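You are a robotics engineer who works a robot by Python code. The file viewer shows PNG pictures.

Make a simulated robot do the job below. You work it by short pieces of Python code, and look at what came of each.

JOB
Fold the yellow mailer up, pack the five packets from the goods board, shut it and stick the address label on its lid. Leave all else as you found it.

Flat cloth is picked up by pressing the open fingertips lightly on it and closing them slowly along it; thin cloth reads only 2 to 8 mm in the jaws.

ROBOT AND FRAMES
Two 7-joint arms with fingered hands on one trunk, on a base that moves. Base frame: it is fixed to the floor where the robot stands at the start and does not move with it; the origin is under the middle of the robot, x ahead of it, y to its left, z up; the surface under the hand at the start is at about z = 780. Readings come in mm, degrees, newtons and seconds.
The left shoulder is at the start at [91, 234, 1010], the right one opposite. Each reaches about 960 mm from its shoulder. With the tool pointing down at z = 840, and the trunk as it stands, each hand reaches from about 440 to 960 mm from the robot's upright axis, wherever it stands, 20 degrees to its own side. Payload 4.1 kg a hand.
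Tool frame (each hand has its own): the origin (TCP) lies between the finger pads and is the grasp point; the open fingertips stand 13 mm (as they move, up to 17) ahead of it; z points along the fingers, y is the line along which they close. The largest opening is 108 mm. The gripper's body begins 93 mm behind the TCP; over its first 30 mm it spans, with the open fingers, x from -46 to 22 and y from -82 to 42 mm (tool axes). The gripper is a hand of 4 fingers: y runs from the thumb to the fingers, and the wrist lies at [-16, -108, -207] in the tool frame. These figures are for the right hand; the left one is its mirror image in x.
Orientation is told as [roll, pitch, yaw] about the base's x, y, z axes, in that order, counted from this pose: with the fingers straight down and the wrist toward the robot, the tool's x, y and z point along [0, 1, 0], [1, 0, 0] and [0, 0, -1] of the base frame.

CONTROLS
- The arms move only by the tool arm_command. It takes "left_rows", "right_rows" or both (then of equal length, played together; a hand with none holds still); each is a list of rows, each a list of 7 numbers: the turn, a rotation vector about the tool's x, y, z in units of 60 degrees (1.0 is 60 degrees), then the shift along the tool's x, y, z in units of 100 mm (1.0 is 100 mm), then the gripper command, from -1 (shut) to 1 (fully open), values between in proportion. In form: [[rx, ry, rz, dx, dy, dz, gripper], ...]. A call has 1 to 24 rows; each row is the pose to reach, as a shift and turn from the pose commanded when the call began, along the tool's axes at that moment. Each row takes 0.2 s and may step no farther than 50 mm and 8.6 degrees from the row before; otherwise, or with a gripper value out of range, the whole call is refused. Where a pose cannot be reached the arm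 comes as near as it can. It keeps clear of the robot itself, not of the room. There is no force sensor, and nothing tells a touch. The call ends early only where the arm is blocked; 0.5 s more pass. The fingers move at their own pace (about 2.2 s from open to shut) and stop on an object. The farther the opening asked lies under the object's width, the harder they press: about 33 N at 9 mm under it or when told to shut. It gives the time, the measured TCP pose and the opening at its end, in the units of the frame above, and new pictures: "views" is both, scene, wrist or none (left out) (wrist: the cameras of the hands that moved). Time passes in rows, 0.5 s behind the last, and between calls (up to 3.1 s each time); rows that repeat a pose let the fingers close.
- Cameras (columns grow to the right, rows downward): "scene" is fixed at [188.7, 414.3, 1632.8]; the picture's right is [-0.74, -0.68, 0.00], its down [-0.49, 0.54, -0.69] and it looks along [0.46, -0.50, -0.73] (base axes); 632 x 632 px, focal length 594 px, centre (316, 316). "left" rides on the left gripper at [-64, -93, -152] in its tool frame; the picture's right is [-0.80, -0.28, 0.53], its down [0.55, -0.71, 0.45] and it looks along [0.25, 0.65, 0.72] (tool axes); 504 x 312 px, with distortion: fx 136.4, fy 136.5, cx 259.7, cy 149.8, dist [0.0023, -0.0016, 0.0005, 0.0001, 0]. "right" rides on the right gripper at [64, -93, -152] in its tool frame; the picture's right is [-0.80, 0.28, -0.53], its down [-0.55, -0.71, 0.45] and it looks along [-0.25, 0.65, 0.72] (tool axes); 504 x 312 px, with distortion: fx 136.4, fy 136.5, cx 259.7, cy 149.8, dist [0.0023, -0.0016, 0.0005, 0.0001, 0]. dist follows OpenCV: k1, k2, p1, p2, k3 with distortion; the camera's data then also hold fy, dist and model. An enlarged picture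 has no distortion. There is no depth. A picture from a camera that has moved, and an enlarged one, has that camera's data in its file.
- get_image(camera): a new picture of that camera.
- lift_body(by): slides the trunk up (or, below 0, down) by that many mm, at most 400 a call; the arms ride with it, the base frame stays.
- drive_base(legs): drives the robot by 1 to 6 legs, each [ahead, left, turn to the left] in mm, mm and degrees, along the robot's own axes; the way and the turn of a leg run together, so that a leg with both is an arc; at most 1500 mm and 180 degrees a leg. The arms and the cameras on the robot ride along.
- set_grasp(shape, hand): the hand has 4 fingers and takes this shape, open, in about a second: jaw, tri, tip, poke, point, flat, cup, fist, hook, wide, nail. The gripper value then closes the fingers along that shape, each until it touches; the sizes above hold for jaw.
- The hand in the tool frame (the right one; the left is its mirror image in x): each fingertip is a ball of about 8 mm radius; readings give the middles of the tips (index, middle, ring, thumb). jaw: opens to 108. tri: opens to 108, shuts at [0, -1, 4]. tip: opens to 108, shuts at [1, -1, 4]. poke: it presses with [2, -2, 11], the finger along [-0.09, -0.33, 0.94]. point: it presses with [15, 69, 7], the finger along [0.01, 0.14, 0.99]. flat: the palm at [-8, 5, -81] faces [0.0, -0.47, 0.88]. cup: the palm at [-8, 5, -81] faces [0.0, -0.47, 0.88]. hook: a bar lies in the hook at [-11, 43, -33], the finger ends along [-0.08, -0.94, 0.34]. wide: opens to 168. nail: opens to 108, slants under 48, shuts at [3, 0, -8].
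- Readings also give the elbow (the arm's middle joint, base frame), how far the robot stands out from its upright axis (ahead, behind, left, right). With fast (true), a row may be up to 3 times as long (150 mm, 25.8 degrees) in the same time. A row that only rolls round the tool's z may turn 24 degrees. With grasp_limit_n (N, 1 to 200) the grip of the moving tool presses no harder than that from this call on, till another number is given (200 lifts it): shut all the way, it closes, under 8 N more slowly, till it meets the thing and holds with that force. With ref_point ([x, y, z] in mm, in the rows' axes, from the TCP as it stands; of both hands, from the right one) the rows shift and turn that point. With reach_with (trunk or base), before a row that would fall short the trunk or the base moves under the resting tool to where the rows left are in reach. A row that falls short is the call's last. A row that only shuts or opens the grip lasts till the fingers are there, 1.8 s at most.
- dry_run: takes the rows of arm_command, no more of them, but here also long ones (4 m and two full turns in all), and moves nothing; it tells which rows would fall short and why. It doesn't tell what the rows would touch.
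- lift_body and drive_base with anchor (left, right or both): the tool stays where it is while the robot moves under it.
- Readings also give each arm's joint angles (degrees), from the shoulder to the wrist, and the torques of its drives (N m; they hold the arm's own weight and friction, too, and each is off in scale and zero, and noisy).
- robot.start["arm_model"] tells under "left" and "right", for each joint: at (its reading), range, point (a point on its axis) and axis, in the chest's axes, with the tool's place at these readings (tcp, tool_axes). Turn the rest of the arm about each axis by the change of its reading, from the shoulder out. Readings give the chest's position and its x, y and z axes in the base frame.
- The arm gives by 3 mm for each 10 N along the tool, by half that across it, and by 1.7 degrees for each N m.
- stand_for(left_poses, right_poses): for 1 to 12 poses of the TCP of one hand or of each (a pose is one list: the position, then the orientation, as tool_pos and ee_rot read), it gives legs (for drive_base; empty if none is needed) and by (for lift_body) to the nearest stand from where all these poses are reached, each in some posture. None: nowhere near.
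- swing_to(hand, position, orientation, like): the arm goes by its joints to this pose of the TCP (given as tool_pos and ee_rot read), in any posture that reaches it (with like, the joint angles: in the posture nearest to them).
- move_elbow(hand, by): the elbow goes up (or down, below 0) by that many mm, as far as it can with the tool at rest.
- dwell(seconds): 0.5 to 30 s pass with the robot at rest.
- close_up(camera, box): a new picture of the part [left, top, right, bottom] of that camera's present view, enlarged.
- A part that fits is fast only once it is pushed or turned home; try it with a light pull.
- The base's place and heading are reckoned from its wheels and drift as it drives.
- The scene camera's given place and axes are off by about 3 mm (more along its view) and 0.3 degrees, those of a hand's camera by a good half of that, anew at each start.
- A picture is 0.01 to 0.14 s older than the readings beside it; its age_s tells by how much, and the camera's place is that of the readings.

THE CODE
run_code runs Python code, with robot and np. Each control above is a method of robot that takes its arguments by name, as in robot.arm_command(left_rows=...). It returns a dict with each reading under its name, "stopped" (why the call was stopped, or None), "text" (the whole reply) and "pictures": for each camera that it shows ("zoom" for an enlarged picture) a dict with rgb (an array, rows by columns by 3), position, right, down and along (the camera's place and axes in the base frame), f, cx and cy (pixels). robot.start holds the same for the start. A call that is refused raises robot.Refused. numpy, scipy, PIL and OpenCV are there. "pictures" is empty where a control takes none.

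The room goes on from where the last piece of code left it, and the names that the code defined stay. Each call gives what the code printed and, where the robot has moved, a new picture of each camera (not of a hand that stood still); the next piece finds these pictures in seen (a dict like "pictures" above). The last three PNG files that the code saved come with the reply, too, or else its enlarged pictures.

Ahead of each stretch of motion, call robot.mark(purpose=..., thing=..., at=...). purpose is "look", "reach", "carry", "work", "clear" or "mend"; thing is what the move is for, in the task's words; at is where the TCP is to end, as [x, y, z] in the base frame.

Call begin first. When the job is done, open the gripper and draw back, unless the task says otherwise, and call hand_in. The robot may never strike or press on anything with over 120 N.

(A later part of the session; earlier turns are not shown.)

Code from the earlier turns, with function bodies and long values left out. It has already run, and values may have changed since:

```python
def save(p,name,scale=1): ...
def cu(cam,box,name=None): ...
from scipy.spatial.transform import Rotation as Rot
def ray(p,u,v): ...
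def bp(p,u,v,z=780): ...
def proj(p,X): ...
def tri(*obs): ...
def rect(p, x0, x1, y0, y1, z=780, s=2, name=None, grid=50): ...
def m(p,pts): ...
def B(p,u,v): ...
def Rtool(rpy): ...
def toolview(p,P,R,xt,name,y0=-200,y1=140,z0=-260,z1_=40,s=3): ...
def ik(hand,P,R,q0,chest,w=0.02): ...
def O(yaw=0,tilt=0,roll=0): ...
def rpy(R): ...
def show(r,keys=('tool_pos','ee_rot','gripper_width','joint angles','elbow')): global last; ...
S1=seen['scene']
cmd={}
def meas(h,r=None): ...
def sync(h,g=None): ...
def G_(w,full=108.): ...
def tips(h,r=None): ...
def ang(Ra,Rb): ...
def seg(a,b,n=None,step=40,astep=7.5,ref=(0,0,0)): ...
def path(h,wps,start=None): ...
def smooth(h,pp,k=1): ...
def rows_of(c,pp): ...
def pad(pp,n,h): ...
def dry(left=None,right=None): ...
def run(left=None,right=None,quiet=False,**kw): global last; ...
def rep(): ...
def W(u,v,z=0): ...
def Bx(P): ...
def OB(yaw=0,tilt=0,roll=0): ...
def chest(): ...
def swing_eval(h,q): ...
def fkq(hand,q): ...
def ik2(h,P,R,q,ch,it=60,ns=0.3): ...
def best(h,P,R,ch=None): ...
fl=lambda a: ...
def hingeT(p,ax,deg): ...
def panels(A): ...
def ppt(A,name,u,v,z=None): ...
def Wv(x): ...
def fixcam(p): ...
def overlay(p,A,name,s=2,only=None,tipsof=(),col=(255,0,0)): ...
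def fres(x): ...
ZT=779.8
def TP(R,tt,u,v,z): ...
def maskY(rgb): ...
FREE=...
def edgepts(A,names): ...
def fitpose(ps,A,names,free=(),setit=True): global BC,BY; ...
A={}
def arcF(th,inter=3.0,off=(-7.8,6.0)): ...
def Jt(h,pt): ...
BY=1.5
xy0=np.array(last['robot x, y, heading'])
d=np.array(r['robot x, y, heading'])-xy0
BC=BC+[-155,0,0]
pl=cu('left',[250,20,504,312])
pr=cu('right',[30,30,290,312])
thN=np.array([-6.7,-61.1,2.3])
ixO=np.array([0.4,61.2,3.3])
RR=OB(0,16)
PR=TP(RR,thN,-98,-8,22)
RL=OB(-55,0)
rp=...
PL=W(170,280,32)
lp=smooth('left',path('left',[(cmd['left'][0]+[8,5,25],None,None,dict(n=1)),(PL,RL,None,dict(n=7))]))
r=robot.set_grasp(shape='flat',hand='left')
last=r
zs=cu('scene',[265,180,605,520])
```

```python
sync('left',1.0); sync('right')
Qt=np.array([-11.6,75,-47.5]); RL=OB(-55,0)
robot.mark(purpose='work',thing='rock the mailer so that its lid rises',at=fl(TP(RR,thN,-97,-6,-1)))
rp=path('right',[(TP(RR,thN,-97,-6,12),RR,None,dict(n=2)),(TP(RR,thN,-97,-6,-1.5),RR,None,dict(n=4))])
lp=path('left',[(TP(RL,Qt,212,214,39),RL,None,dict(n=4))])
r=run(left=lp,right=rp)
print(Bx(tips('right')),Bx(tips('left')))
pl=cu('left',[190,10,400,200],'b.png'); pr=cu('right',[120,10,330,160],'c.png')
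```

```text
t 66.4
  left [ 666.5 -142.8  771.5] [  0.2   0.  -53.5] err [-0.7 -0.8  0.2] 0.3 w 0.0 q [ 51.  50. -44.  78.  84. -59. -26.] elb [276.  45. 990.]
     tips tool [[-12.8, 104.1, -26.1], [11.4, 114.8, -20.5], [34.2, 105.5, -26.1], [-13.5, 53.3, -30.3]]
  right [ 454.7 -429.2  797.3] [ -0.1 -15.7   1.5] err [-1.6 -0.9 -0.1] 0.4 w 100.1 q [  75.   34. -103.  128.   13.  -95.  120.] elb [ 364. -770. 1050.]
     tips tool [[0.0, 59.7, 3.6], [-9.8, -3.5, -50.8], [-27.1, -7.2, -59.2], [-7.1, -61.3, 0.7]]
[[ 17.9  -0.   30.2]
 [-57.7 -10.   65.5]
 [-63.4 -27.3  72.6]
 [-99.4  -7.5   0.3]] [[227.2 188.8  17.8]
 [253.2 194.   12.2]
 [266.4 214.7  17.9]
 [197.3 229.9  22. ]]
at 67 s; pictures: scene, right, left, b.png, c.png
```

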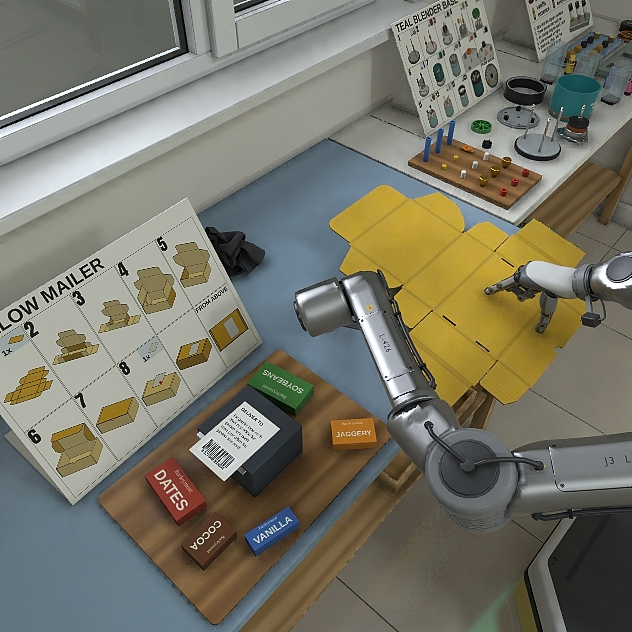

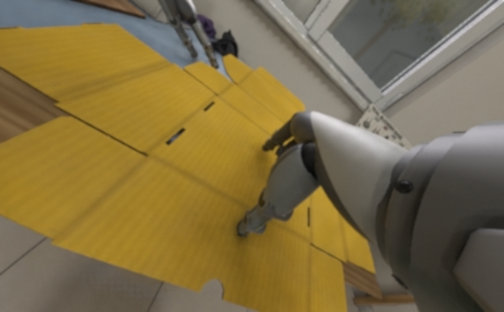

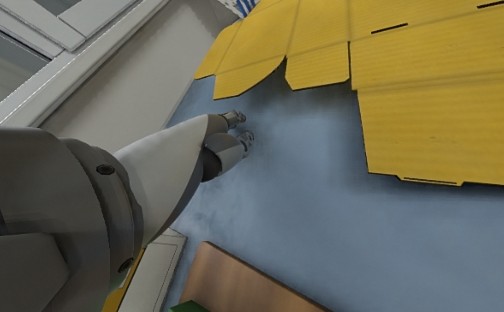

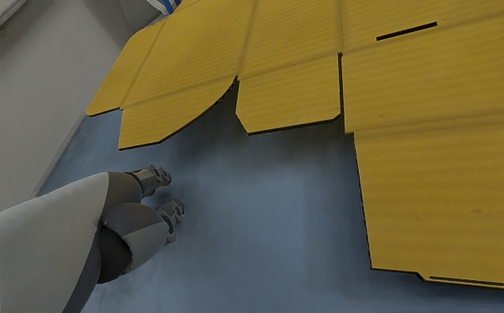

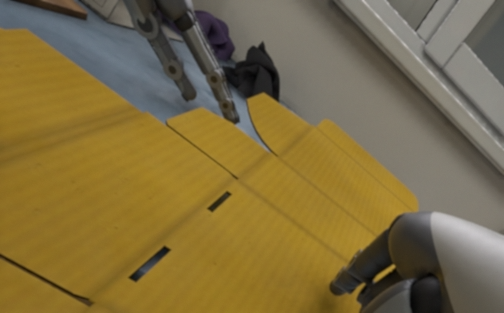

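```python
def onplane(p,px,axis,val):
    p=fixcam(p); o,d=ray(p,*px); a=Bx(o); b=Bx(o+d)-a; return a+b*(val-a[axis])/b[axis]
e1=onplane(pl,(118,147),1,175); e2=onplane(pl,(158,140),1,175); print(e1,e2,onplane(pl,(247,132),1,184))
if min(e1[2],e2[2])>52:
    robot.mark(purpose='reach',thing='underside of the lid flap',at=fl(TP(RL,Qt,238,174,39)))
    lp=path('left',[(TP(RL,Qt,236,174,38.5),RL,None,dict(n=3)),(TP(RL,Qt,236,174,47),RL,None,dict(n=1))])
    r=run(left=lp,quiet=True)
    robot.mark(purpose='work',thing='fold the back wall up',at=fl(TP(RL,Qt,190,174,115)))
    RR2=OB(0,-2)
    rp=path('right',[(TP(RR2,ixO,20,0,12),RR2,None,dict(n=4,ref=ixO)),(TP(OB(0,-3),ixO,20,0,3),OB(0,-3),None,dict(n=2,ref=ixO))])
    r=run(right=rp)
    print(Bx(tips('right')),Bx(tips('left')))
    pl=cu('left',[190,10,400,200],'b.png'); pr=cu('right',[120,10,330,160],'c.png')
```

```text
[258.4 175.   61.3] [210.7 175.   52.7] [130.2 184.   39.1]
t 69.6
  left [ 691.6 -183.1  779.5] [  0.2  -0.1 -53.5] err [-0.5 -1.7  0.2] 0.3 w 0.0 q [ 56.  45. -47.  73.  83. -59. -25.] elb [308.  11. 996.]
     tips tool [[-12.8, 104.1, -26.1], [11.4, 114.8, -20.5], [34.2, 105.5, -26.1], [-13.5, 53.3, -30.3]]
  right [ 454.  -428.9  793.2] [0.  1.9 1.4] err [-0.3  0.5  3.9] 1.1 w 105.8 q [ 78.  37. -95. 126.  36. -85. 112.] elb [ 362. -781. 1078.]
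     tips tool [[-0.8, 60.1, 3.2], [-9.8, -3.5, -50.8], [-27.1, -7.2, -59.2], [-7.7, -60.7, 2.3]]
[[  18.7   -0.6    8.2]
 [ -43.1   -9.7   64.3]
 [ -46.5  -27.    72.8]
 [-102.    -7.7   13.1]] [[251.3 147.9  25.9]
 [277.3 153.1  20.4]
 [290.6 173.9  26.1]
 [221.5 189.   30. ]]
at 70 s; pictures: scene, right, left, b.png, c.png
```

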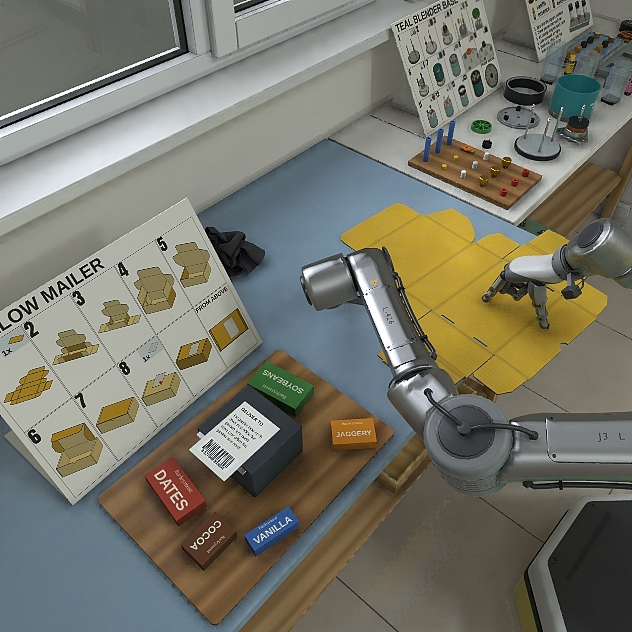

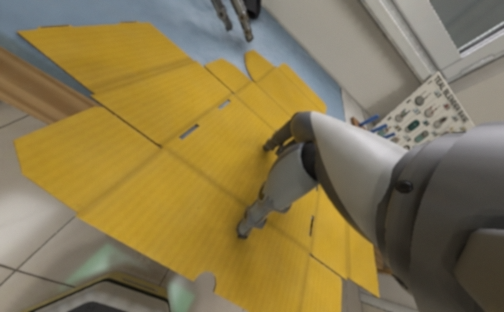

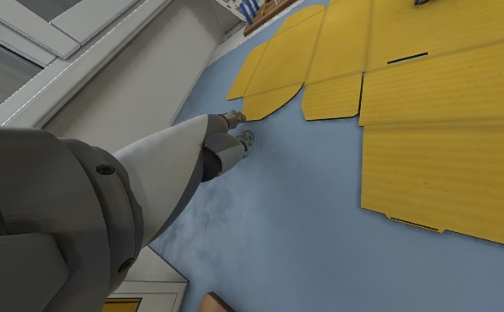

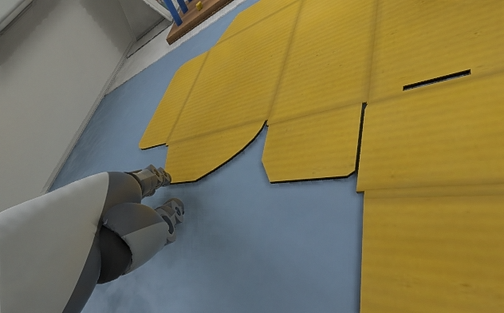

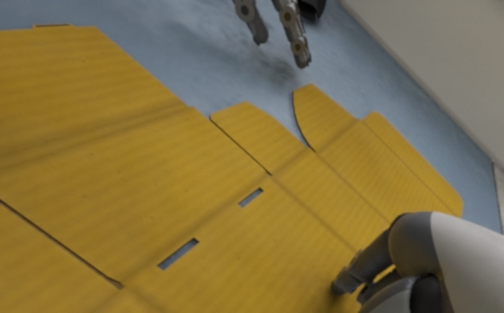

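```python
zs=cu('scene',[310,175,632,497])
BC0,BY0=BC.copy(),BY
cs=fixcam(S1)
# rough: front notch and tuck corners
a=bp(cs,341,236,782.6); b=bp(cs,399,204,782.6); print(a,b)
BY=-9; BC=BC+[-12,0,0]
fitpose([zs],A,list(FREE)); overlay(zs,A,'a.png',1.5,tipsof=['left','right'])
print(Bx(tips('right')),Bx(tips('left')))
```

```text
[ 863.5 -383.7  782.6] [ 841.7 -568.5  782.6]
fit [491.07, -439.55, -5.35] inliers 259 of 508
[[ 21.7  13.4   8.2]
 [-38.5  -2.8  64.3]
 [-39.9 -20.4  72.8]
 [-97.3  -7.6  13.1]] [[235.6 187.9  25.9]
 [260.8 196.1  20.4]
 [271.5 218.2  26.1]
 [201.1 225.3  30. ]]
at 70 s; pictures: a.png
```

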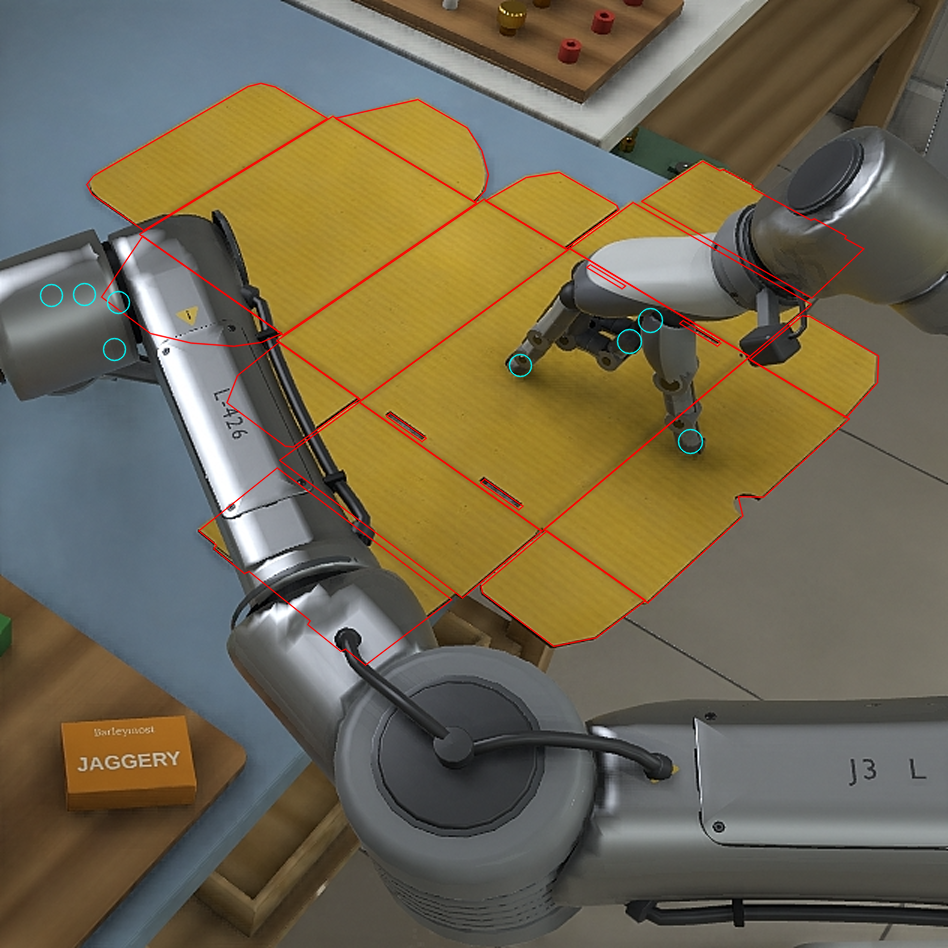

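```python
robot.mark(purpose='mend',thing='rock the mailer again, clamped on the table edge',at=fl(W(-25,20,10)))
RL=OB(-58,20)
lp=path('left',[(TP(RL,Qt,212,220,38),RL,None,dict(n=5,ref=Qt))])
Rr0=O(1.4,0); gR=0.6
Pc=np.array([470,-420,ZT+11.5])
rp=path('right',[(cmd['right'][0]+[0,0,12],None,None,dict(n=1)),(Pc+[0,0,10],Rr0,gR,dict(n=4))])
dry(left=lp,right=rp)
for th in (0,20,45,90,118):
    t=np.radians(th); Q=W(75+165*np.cos(t)+11*np.sin(t),175,165*np.sin(t)-11*np.cos(t)+(48 if th==0 else 0))
    P=Q-RL@Qt; q,e,mg,pts=best('left',P,RL); print(th,Bx(P),q.round(0),round(e),round(mg),pts[3].round(0),pts[5].round(0))
r=run(left=lp,right=rp)
print(Bx(tips('right')),tips('right'),Bx(tips('left')))
```

```text
every row is in reach
left fingertips at the last pose, as now bent (base frame): [[737.0, -273.0, 808.0], [764.0, -273.0, 807.0], [780.0, -253.0, 809.0], [713.0, -230.0, 794.0]]
right fingertips at the last pose, as now bent (base frame): [[528.0, -420.0, 798.0], [464.0, -431.0, 852.0], [461.0, -448.0, 860.0], [408.0, -429.0, 799.0]]
0 [221.1 227.1 -33.3] [ 57.  34. -39.  49. 105. -55. -63.] 0 47 [333. -48. 970.] [669. -72. 904.]
20 [214.9 227.1 -24.2] [ 56.  36. -40.  54. 105. -54. -60.] 0 52 [326. -34. 970.] [663. -72. 913.]
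45 [180.6 227.1  38.6] [ 53.  46. -41.  74. 103. -51. -45.] 0 61 [299.  26. 986.] [629. -69. 976.]
90 [ 67.1 227.1  94.7] [ 61.  71. -65. 106. 112. -30. -32.] 0 38 [ 233.  123. 1102.] [ 516.  -58. 1032.]
118 [-11.7 227.1  80.6] [  75.   80. -104.  112.    3.   14.   73.] 0 32 [ 201.  142. 1162.] [ 438.  -51. 1018.]
t 71.3
  left [ 708.5 -187.5  747.8] [  0.1 -19.9 -63.2] err [-0.2 -0.9  0.3] 0.2 w 0.0 q [ 51.  39. -33.  57. 102. -58. -61.] elb [304.  -8. 959.]
     tips tool [[-12.8, 104.1, -26.1], [11.4, 114.8, -20.5], [36.0, 106.2, -25.8], [-13.5, 53.3, -30.3]]
  right [ 468.8 -422.3  800.5] [-0.1 -0.2  1.3] err [-1.2 -2.3 -0.8] 0.2 w 87.7 q [ 78.  36. -94. 124.  35. -85. 112.] elb [ 366. -774. 1078.]
     tips tool [[0.6, 48.7, 4.0], [-8.0, -5.3, -50.9], [-27.5, -8.5, -60.1], [-5.8, -50.4, 3.3]]
[[ 24.5  21.3  16.9]
 [-28.3   6.6  71.6]
 [-29.3 -13.1  80.8]
 [-73.2   3.5  17.2]] [[ 517.5 -420.6  796.7]
 [ 463.5 -430.3  851.4]
 [ 460.7 -449.9  860.6]
 [ 418.6 -429.2  797. ]] [[229.5 189.   28. ]
 [256.3 191.8  26.4]
 [271.9 213.3  28.5]
 [202.7 230.3  14.6]]
at 71 s; pictures: scene, right, left
```

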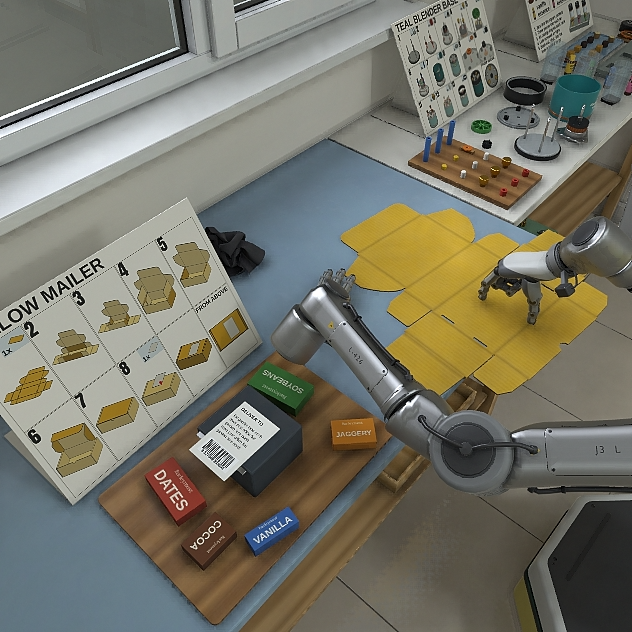

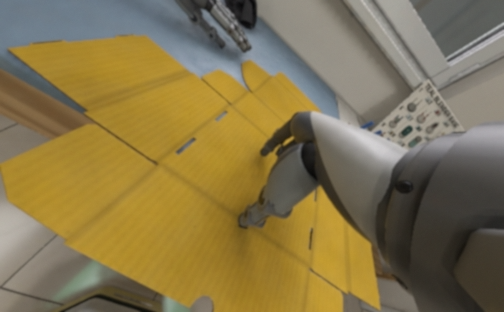

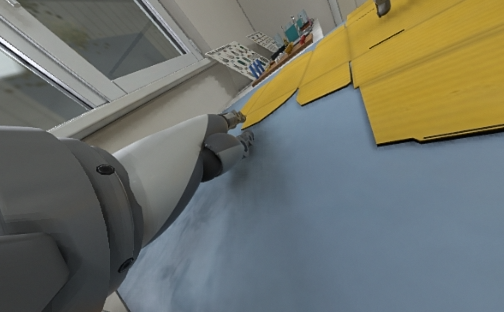

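```python
sync('right'); sync('left')
P0=cmd['right'][0]+[0,0,-12.5]; R0_=cmd['right'][1]; E=np.array([450,-425,775.])
def rock(a):
    Rk=Rot.from_rotvec(np.array([np.sin(np.radians(1.4)),-np.cos(np.radians(1.4)),0])*np.radians(a)).as_matrix()
    return [E+Rk@(P0-E),Rk@R0_,gR]
robot.mark(purpose='work',thing='rock the mailer so that its lid rises',at=fl(rock(13)[0]))
rp=path('right',[(P0,None,None,dict(n=3))])+[rock(a) for a in (2,5,8,11,13)]
r=run(right=rp)
print(Bx(tips('right')))
pl=cu('left',[190,10,400,200],'b.png'); pr=cu('right',[120,0,330,150],'c.png')
```

```text
t 73.4
  left [ 707.2 -188.2  747.3] [ -0.1 -19.9 -63.1] err [-1.3 -0.7 -0.5] 0.2 w 0.0 q [ 51.  38. -33.  56. 102. -58. -62.] elb [302. -14. 961.]
     tips tool [[-12.8, 104.1, -26.1], [11.4, 114.8, -20.5], [36.0, 106.2, -25.8], [-13.5, 53.3, -30.3]]
  right [ 461.5 -420.9  800.4] [  0.2 -12.8   1.9] err [-3.9  1.5  8.5] 0.8 w 73.0 q [  76.   34. -101.  126.   18.  -92.  118.] elb [ 364. -766. 1061.]
     tips tool [[1.0, 30.7, 6.1], [-9.0, -4.3, -56.1], [-26.9, -6.6, -64.2], [-4.2, -41.3, 3.7]]
[[ -0.3  20.8  21.5]
 [-46.5   4.6  74.3]
 [-48.2 -13.7  81.7]
 [-69.8   6.7   7.8]]
at 73 s; pictures: scene, right, b.png, c.png
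```

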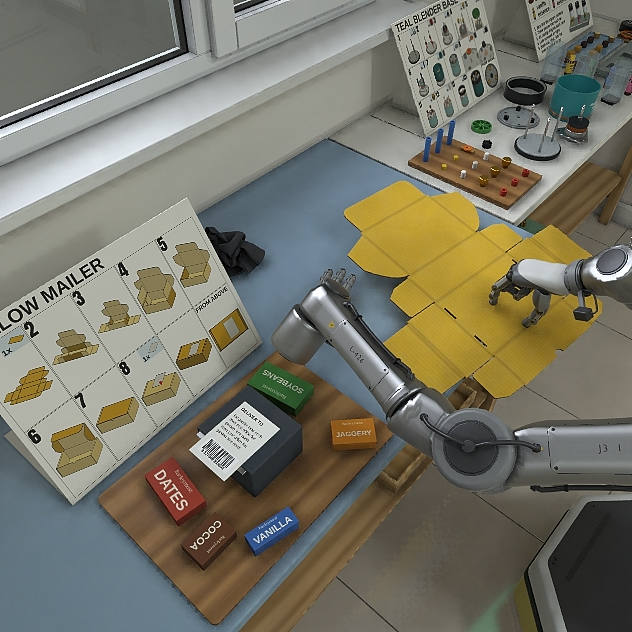

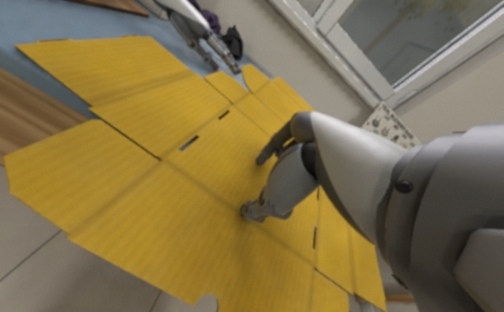

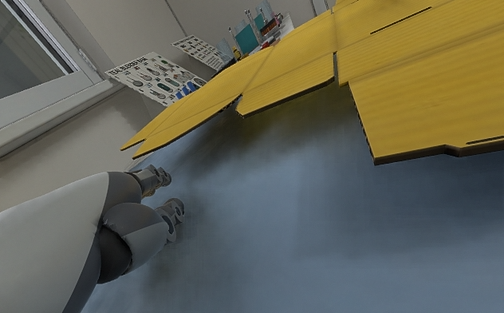

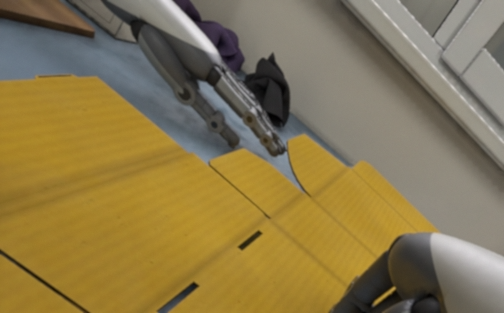

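```python
def tri2(*o): 
    X,e=tri(*[(fixcam(p),u,v) for p,u,v in o]); return Bx(X),e
zs=cu('scene',[300,190,420,310],'a.png')
print(onplane(pl,(131,157),1,175),onplane(pl,(168,141),1,175),onplane(pl,(243,116),1,184))
```

```text
[258.8 175.   61.6] [205.1 175.   53.1] [129.6 184.   38.7]
at 73 s; pictures: a.png
```

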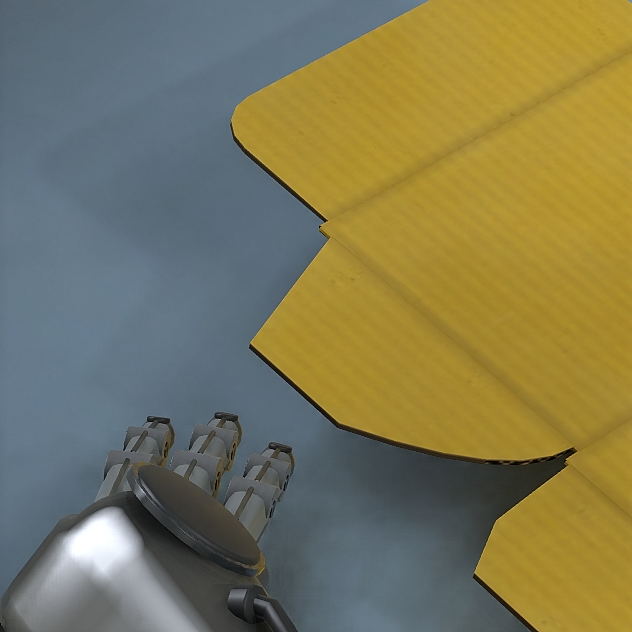

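```python
print(tri2((zs,250,345),(pl,131,157)),tri2((zs,338,425),(pl,168,141)),tri2((zs,474,573),(pl,243,116)))
robot.mark(purpose='reach',thing='underside of the lid flap',at=fl(TP(RL,Qt,232,173,42)))
lp=path('left',[(TP(RL,Qt,232,173,39),RL,None,dict(n=3)),(TP(RL,Qt,232,173,44),RL,None,dict(n=1))])
r=run(left=lp,quiet=True)
robot.mark(purpose='work',thing='fold the back wall up',at=fl(TP(RL,Qt,190,174,115)))
rp=[]
for a,g in ((10,0.7),(7,0.8),(4,0.9),(1,1.0),(-1.5,1.0),(-2.5,1.0)):
    x=rock(a); x[2]=g; x[0]=x[0]+[2,0,2]; rp.append(x)
r=run(right=rp)
print(Bx(tips('right')),Bx(tips('left')),last['right_joint torques'],last['left_joint torques'])
pl=cu('left',[190,10,400,200],'b.png'); pr=cu('right',[120,0,330,150],'c.png')
zs=cu('scene',[310,175,632,497]); overlay(zs,dict(B=16),'a.png',1.5,tipsof=['left','right'])
```

```text
(array([260.2, 173.9,  61.5]), [0.1, 0.1]) (array([210.2, 172.3,  52.6]), [2.3, 2.3]) (array([131.4, 181.4,  38.3]), [0.8, 0.8])
t 76.4
  left [ 724.4 -235.8  753.4] [ -0.1 -19.6 -63.1] err [ 0.2 -0.5 -0.1] 0.5 w 0.0 q [ 54.  35. -34.  56.  99. -56. -58.] elb [320. -39. 959.]
     tips tool [[-11.7, 104.0, -27.3], [11.4, 114.8, -20.5], [36.0, 106.2, -25.8], [-13.5, 53.3, -30.3]]
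  right [ 470.5 -421.5  792.2] [0.1 1.6 1.1] err [-0.8  0.8  3. ] 0.8 w 99.1 q [ 78.  36. -95. 122.  37. -83. 111.] elb [ 368. -774. 1085.]
     tips tool [[0.2, 64.5, 1.4], [-9.8, -4.3, -51.1], [-27.0, -7.2, -60.1], [-8.5, -61.4, 2.0]]
[[ 41.8  23.5   9.2]
 [-23.9   5.9  63.6]
 [-24.6 -11.5  72.6]
 [-82.2   0.7  12.1]] [[250.9 143.3  34.2]
 [277.  145.1  31.4]
 [292.6 166.5  33.5]
 [223.3 183.6  20. ]] [20.16, 5.71, 7.89, 1.82, -0.74, 0.22, 0.06] [27.35, 10.78, 9.63, 6.8, 0.2, 0.66, -0.25]
at 77 s; pictures: scene, right, left, b.png, c.png, a.png
```

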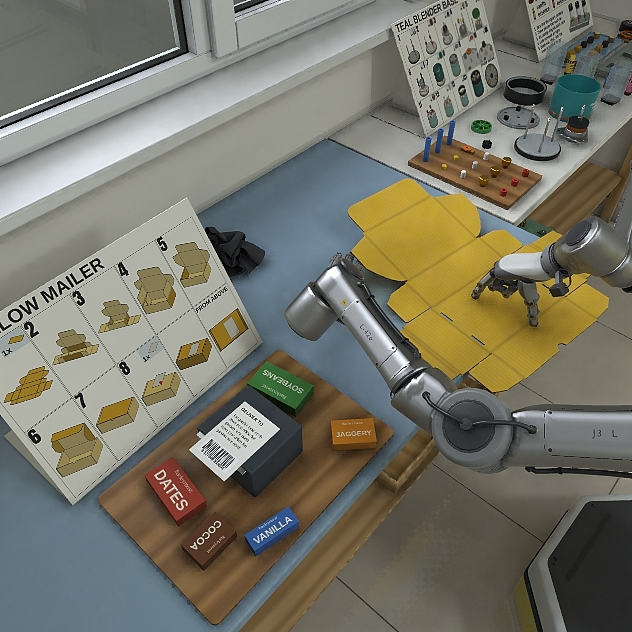

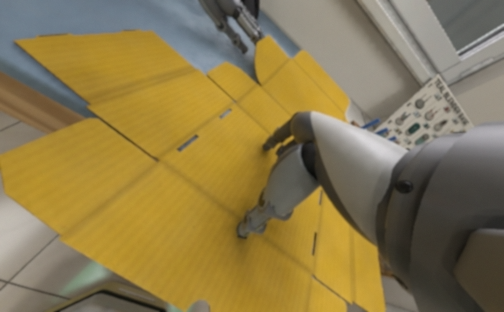

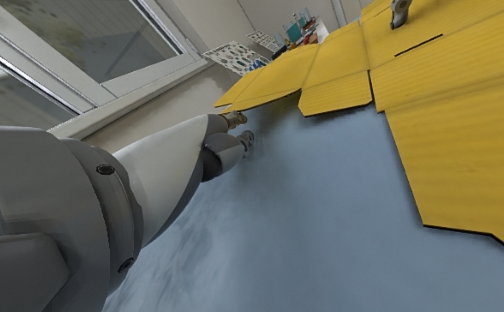

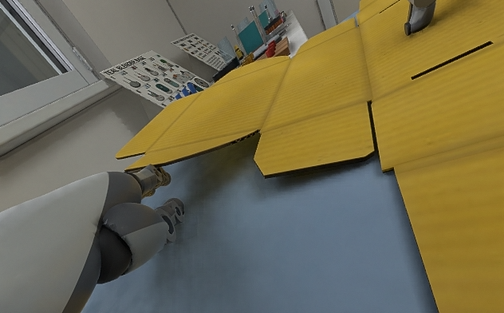

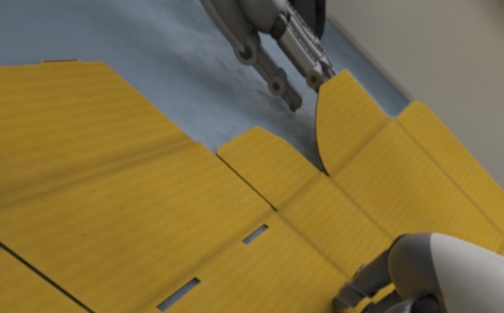

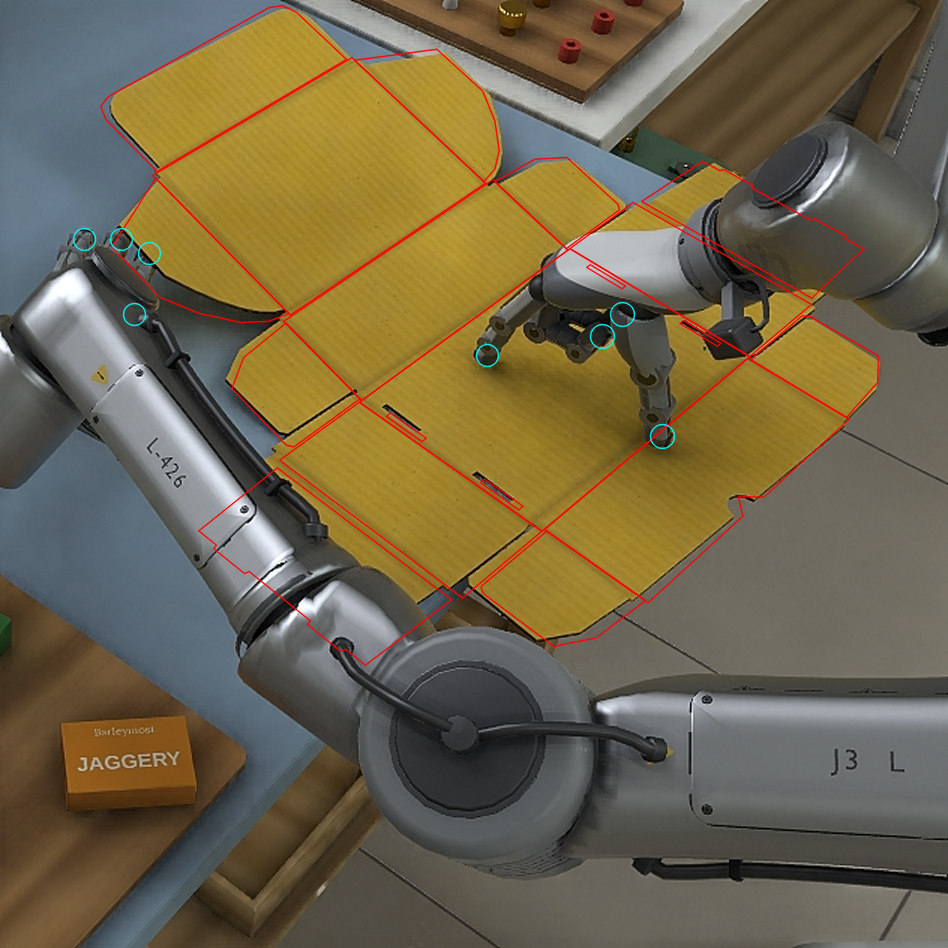

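```python
A=dict(B=14,Lid=0,dL=3)
fitpose([zs],A,list(FREE),free=('B','Lid','dL')); overlay(zs,A,'a.png',1.5,tipsof=['left','right']); overlay(pl,A,'b.png',2.5)
print(Bx(tips('right')),Bx(tips('left')))
```

```text
fit [493.05, -441.1, -7.46, 10.23, 5.16, 13.82] inliers 316 of 508
[[ 38.8  26.3   9.2]
 [-26.3   6.3  63.6]
 [-26.3 -11.1  72.6]
 [-84.4  -1.   12.1]] [[243.2 153.7  34.2]
 [269.3 156.5  31.4]
 [284.1 178.5  33.5]
 [214.2 193.   20. ]]
at 77 s; pictures: a.png, b.png
```

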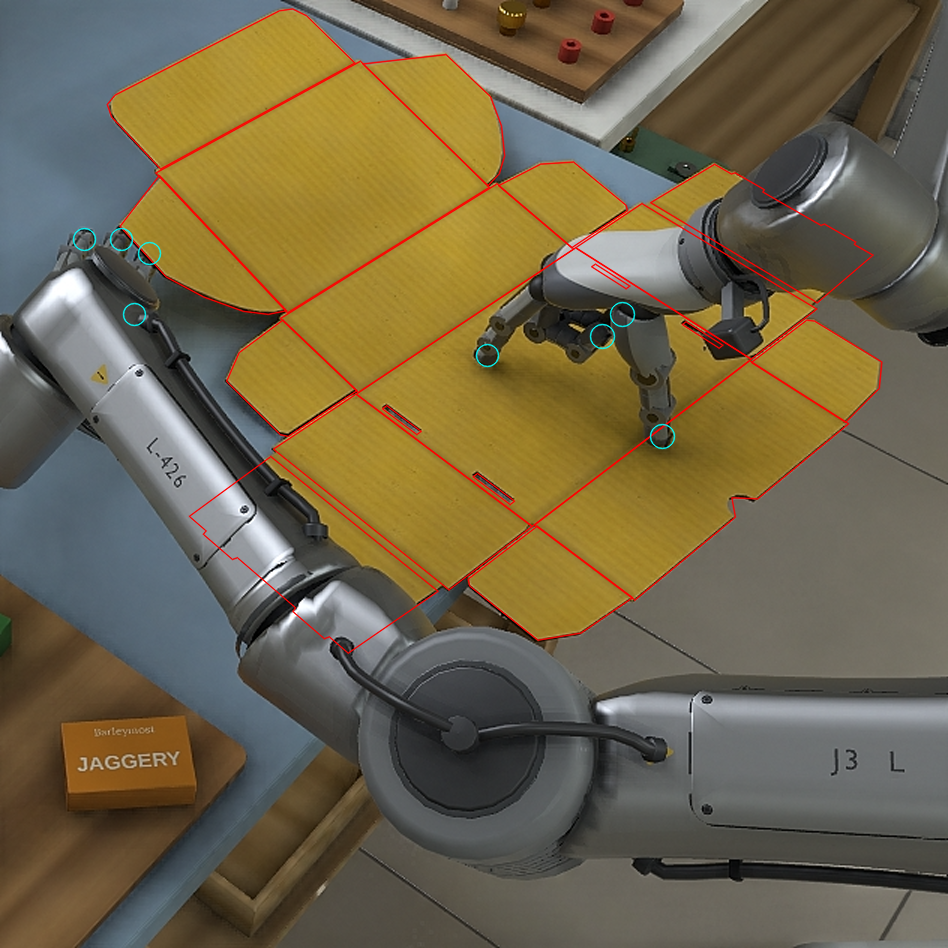

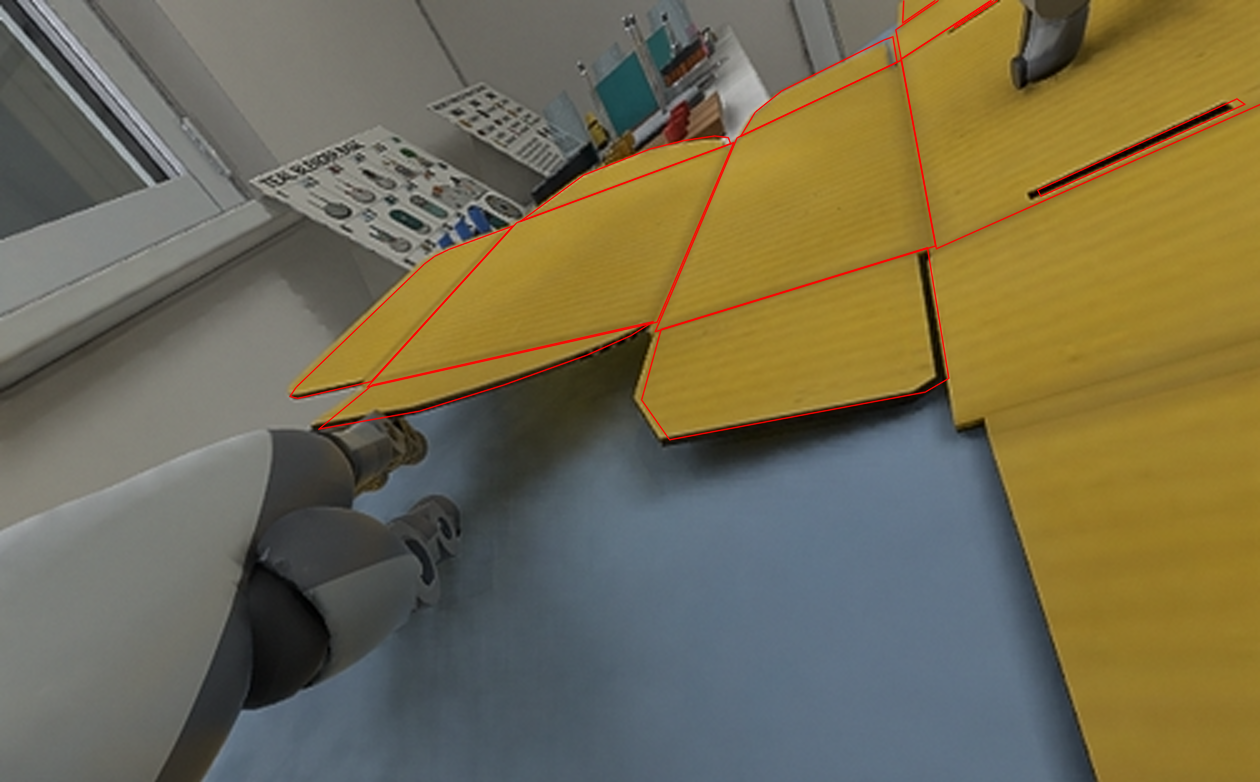

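```python
ixF=np.array([-12.5,104.1,-26.3])
def backpose(th,s,v,yaw,tau,roll,n=9.6):
    t=np.radians(th); X=W(75.3+s*np.cos(t)+n*np.sin(t),v,1.4+s*np.sin(t)-n*np.cos(t))
    ax=W(0,-1,0)-W(0,0,0)
    R=Rot.from_rotvec(ax*np.radians(roll)).as_matrix()@OB(yaw,tau)
    return [X-R@ixF,R,1.0]
keysB=[(19,162,135,-58,22,0),(25,150,108,-61,24,3),(33,135,88,-65,26,7),(50,115,85,-73,28,14),(70,108,85,-85,28,20),(90,108,85,-92,28,27),(118,108,85,-92,28,36)]
for k in keysB:
    P,R,g=backpose(*k); q,e,mg,pts=best('left',P,R); print(k,q.round(0),round(e),round(mg),pts[3].round(0),pts[5].round(0),'thumb',Bx(P+R@np.array([-13.5,53,-30])),'cam',(P+R@np.array([-64,-93,-152])).round(0))
lp=path('left',[tuple(backpose(*k))+(dict(n=n,ref=ixF),) for k,n in zip(keysB[:4],(2,2,2,3))])
dry(left=lp)
```

```text
(19, 162, 135, -58, 22, 0) [ 55.  36. -39.  58. 106. -53. -59.] 0 56 [321. -28. 963.] [656. -85. 913.] thumb [204.9 175.8  29.4] cam [ 598. -150.  868.]
(25, 150, 108, -61, 24, 3) [ 52.  36. -39.  64. 107. -51. -62.] 0 57 [313. -24. 952.] [ 645. -102.  909.] thumb [192.  149.7  37.4] cam [ 586. -166.  862.]
(33, 135, 88, -65, 26, 7) [ 50.  36. -37.  67. 109. -51. -67.] 0 55 [306. -20. 942.] [ 635. -112.  905.] thumb [175.2 130.7  45.4] cam [ 575. -173.  855.]
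(50, 115, 85, -73, 28, 14) [ 49.  36. -32.  69. 113. -57. -79.] 0 51 [298. -15. 935.] [ 630. -102.  908.] thumb [147.4 129.5  59.7] cam [ 569. -156.  853.]
(70, 108, 85, -85, 28, 20) [ 52.  37. -32.  66. 116. -67. -90.] 0 48 [311. -17. 954.] [644. -99. 937.] thumb [123.6 131.6  78.4] cam [ 581. -137.  872.]
(90, 108, 85, -92, 28, 27) [ 51.  40. -33.  73. 117. -68. -95.] 0 47 [302.   2. 960.] [ 630. -100.  960.] thumb [ 94.9 131.9  91.2] cam [ 572. -129.  886.]
(118, 108, 85, -92, 28, 36) [ 43.  47. -33.  90. 116. -58. -98.] 0 48 [255.  50. 943.] [568. -92. 952.] thumb [ 45.8 131.9  84.9] cam [ 522. -122.  871.]
every row is in reach
left fingertips at the last pose, as now bent (base frame): [[658.0, -377.0, 863.0], [684.0, -386.0, 870.0], [706.0, -371.0, 875.0], [655.0, -333.0, 839.0]]
at 79 s; pictures: scene, left
```

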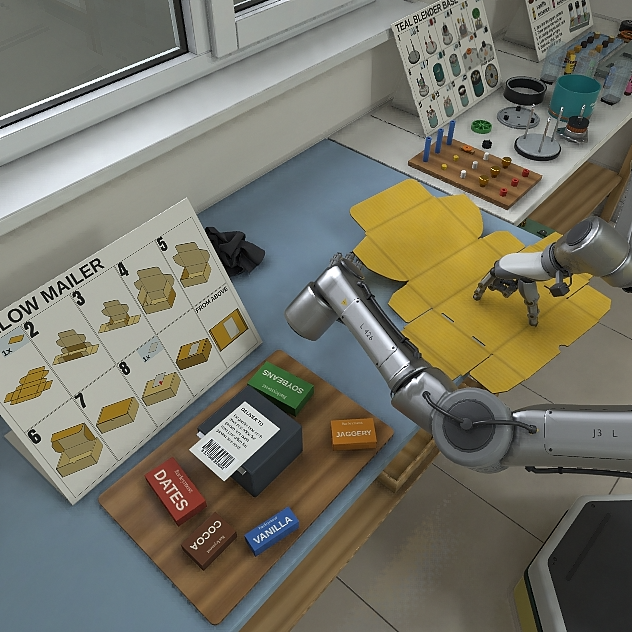

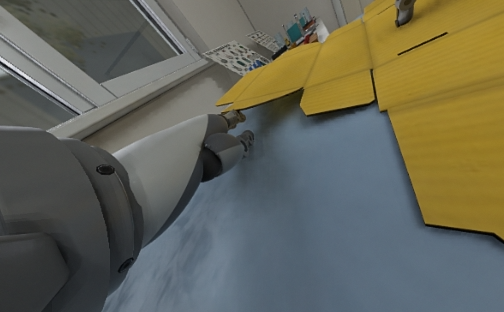

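```python
r=run(right=path('right',[(cmd['right'][0]+[0,0,-5.5],O(1.4,-3.5),1.0,dict(n=1,ref=ixO))]),quiet=True)
zs=cu('scene',[310,175,632,497]); fitpose([zs],A,list(FREE),free=('B','Lid','dL'))
lp=path('left',[tuple(backpose(*k))+(dict(n=n,ref=ixF),) for k,n in zip(keysB[:4],(2,2,2,3))])
r=run(left=lp)
print(Bx(tips('right')),Bx(tips('left')),last['right_joint torques'],last['left_joint torques'])
pl=cu('left',[190,0,400,200],'b.png'); pr=cu('right',[120,0,330,150],'c.png')
zs=cu('scene',[310,130,632,452]); overlay(zs,dict(B=48,Lid=3,dL=15),'a.png',1.5,tipsof=['left','right'])
```

```text
fit [488.77, -440.72, -8.12, 9.9, 4.71, 15.94] inliers 320 of 508
t 85.8
  left [ 673.4 -300.9  793.5] [ 15.7 -31.4 -88.5] err [-0.1 -0.2  3.1] 0.5 w 0.0 q [ 47.  34. -27.  69. 108. -60. -78.] elb [291. -23. 925.]
     tips tool [[-13.5, 104.5, -27.1], [11.4, 114.8, -20.5], [36.0, 106.2, -25.8], [-13.5, 53.3, -30.3]]
  right [ 473.5 -420.8  794.6] [0.5 0.7 1. ] err [ 2.2  1.5 10.9] 2.9 w 98.8 q [ 78.  36. -95. 122.  36. -83. 112.] elb [ 364. -772. 1081.]
     tips tool [[-0.4, 55.2, 5.0], [-9.8, -4.3, -51.1], [-27.0, -7.2, -60.1], [-7.5, -62.1, 1.2]]
[[ 36.6  26.    9.1]
 [-19.9   6.9  65.9]
 [-20.  -10.6  74.7]
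 [-78.1   0.3  14.3]] [[155.9  84.7  87.3]
 [182.8  80.5  93. ]
 [202.5  97.5  98.5]
 [147.5 129.2  63.2]] [12.23, 2.56, 2.44, 2.41, 2.26, 1.34, -0.11] [23.76, 7.39, 8.71, 7.41, 0.7, -0.35, -0.25]
at 87 s; pictures: scene, left, b.png, c.png, a.png
```

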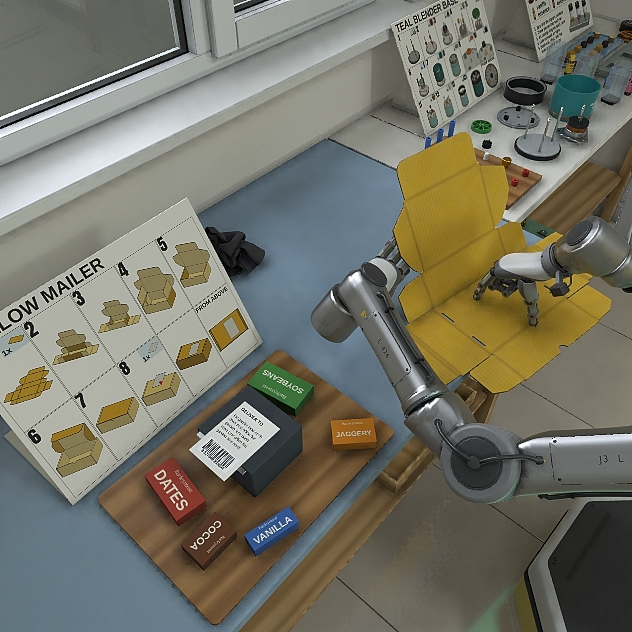

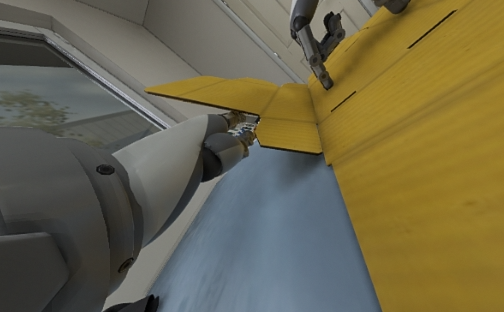

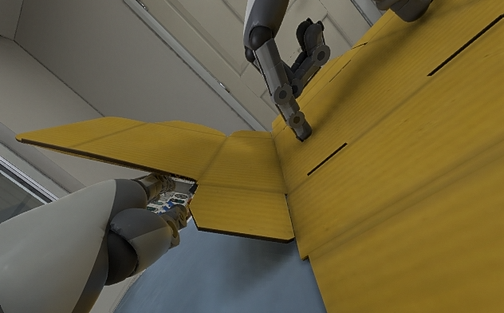

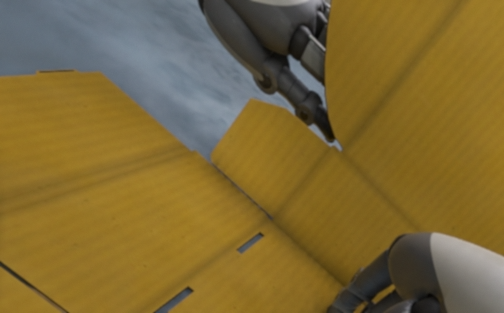

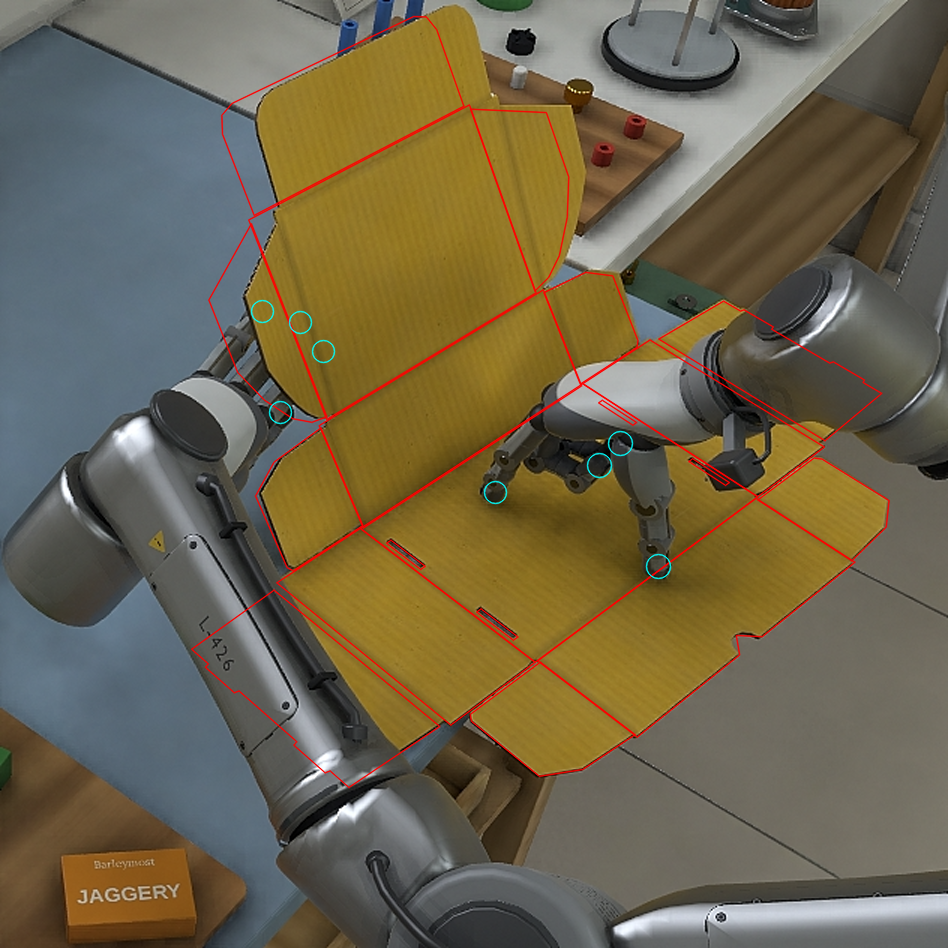

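```python
A=dict(B=47,Lid=9,dL=35); fitpose([zs],A,list(FREE),free=('B','Lid','dL'))
kb=[(70,100,85,-85,28,20),(90,95,85,-92,28,27),(113,92,85,-92,28,35)]
robot.mark(purpose='work',thing='fold the back wall up',at=fl(backpose(*kb[-1])[0]))
lp=path('left',[tuple(backpose(*k))+(dict(n=n,ref=ixF),) for k,n in zip(kb,(3,3,4))])
r=run(left=lp)
print(Bx(tips('right')),Bx(tips('left')),last['right_joint torques'],last['left_joint torques'])
zs=cu('scene',[332,110,632,410]); pl=cu('left',[190,0,400,200])
lp=path('left',[tuple(backpose(72,95,85,-90,28,24))+(dict(n=4,ref=ixF),)])
r=run(left=lp)
overlay(zs,dict(B=111,Lid=5,dL=25),'a.png',1.5)
zs2=cu('scene',[332,110,632,410]); pl=cu('left',[190,0,400,200],'c.png'); overlay(zs2,dict(B=88,Lid=2,dL=15),'b.png',1.5)
```

```text
fit [488.95, -441.18, -8.22, 54.34, 3.96, 23.22] inliers 309 of 508
t 89.3
  left [ 614.5 -293.7  820.5] [  38.   -21.8 -116.4] err [ 1.1 -0.3  1.2] 0.4 w 0.0 q [ 41.  40. -24.  85. 110. -67. -97.] elb [256.  14. 918.]
     tips tool [[-13.6, 105.4, -27.9], [11.4, 114.8, -20.5], [36.0, 106.2, -25.8], [-13.5, 53.3, -30.3]]
  right [ 473.4 -420.9  794.6] [0.5 0.9 1.1] err [ 2.1  1.4 10.9] 2.7 w 98.8 q [ 78.  36. -95. 122.  36. -83. 111.] elb [ 364. -772. 1081.]
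     tips tool [[-0.4, 55.2, 5.0], [-9.8, -4.3, -51.1], [-27.0, -7.2, -60.1], [-7.5, -62.1, 1.2]]
[[ 36.2  26.4   8.9]
 [-20.1   7.2  65.9]
 [-20.  -10.3  74.8]
 [-78.4   0.4  14.5]] [[ 47.7  84.4  92.5]
 [ 69.1  72.  104.8]
 [ 89.2  81.3 119.6]
 [ 61.7 131.5  74.9]] [12.16, 2.3, 2.33, 2.12, 2.27, 1.2, -0.08] [20.14, 9.74, 9.41, 5.53, 0.13, -0.18, -0.26]
t 91.8
  left [ 664.7 -302.2  808.2] [  26.6  -25.3 -110.3] err [-0.7 -1.8  0.4] 0.2 w 0.0 q [ 52.  33. -26.  62. 110. -75. -96.] elb [313. -40. 949.]
     tips tool [[-13.3, 105.5, -29.7], [11.4, 114.8, -20.5], [36.0, 106.2, -25.8], [-13.5, 53.3, -30.3]]
  right [ 473.4 -420.9  794.6] [0.5 0.8 1.1] err [ 2.1  1.4 10.9] 2.8 w 98.8 q [ 78.  36. -95. 122.  36. -83. 111.] elb [ 364. -772. 1081.]
     tips tool [[-0.4, 55.2, 5.0], [-9.8, -4.3, -51.1], [-27.0, -7.2, -60.1], [-7.5, -62.1, 1.2]]
at 93 s; pictures: scene, left, a.png, c.png, b.png
```

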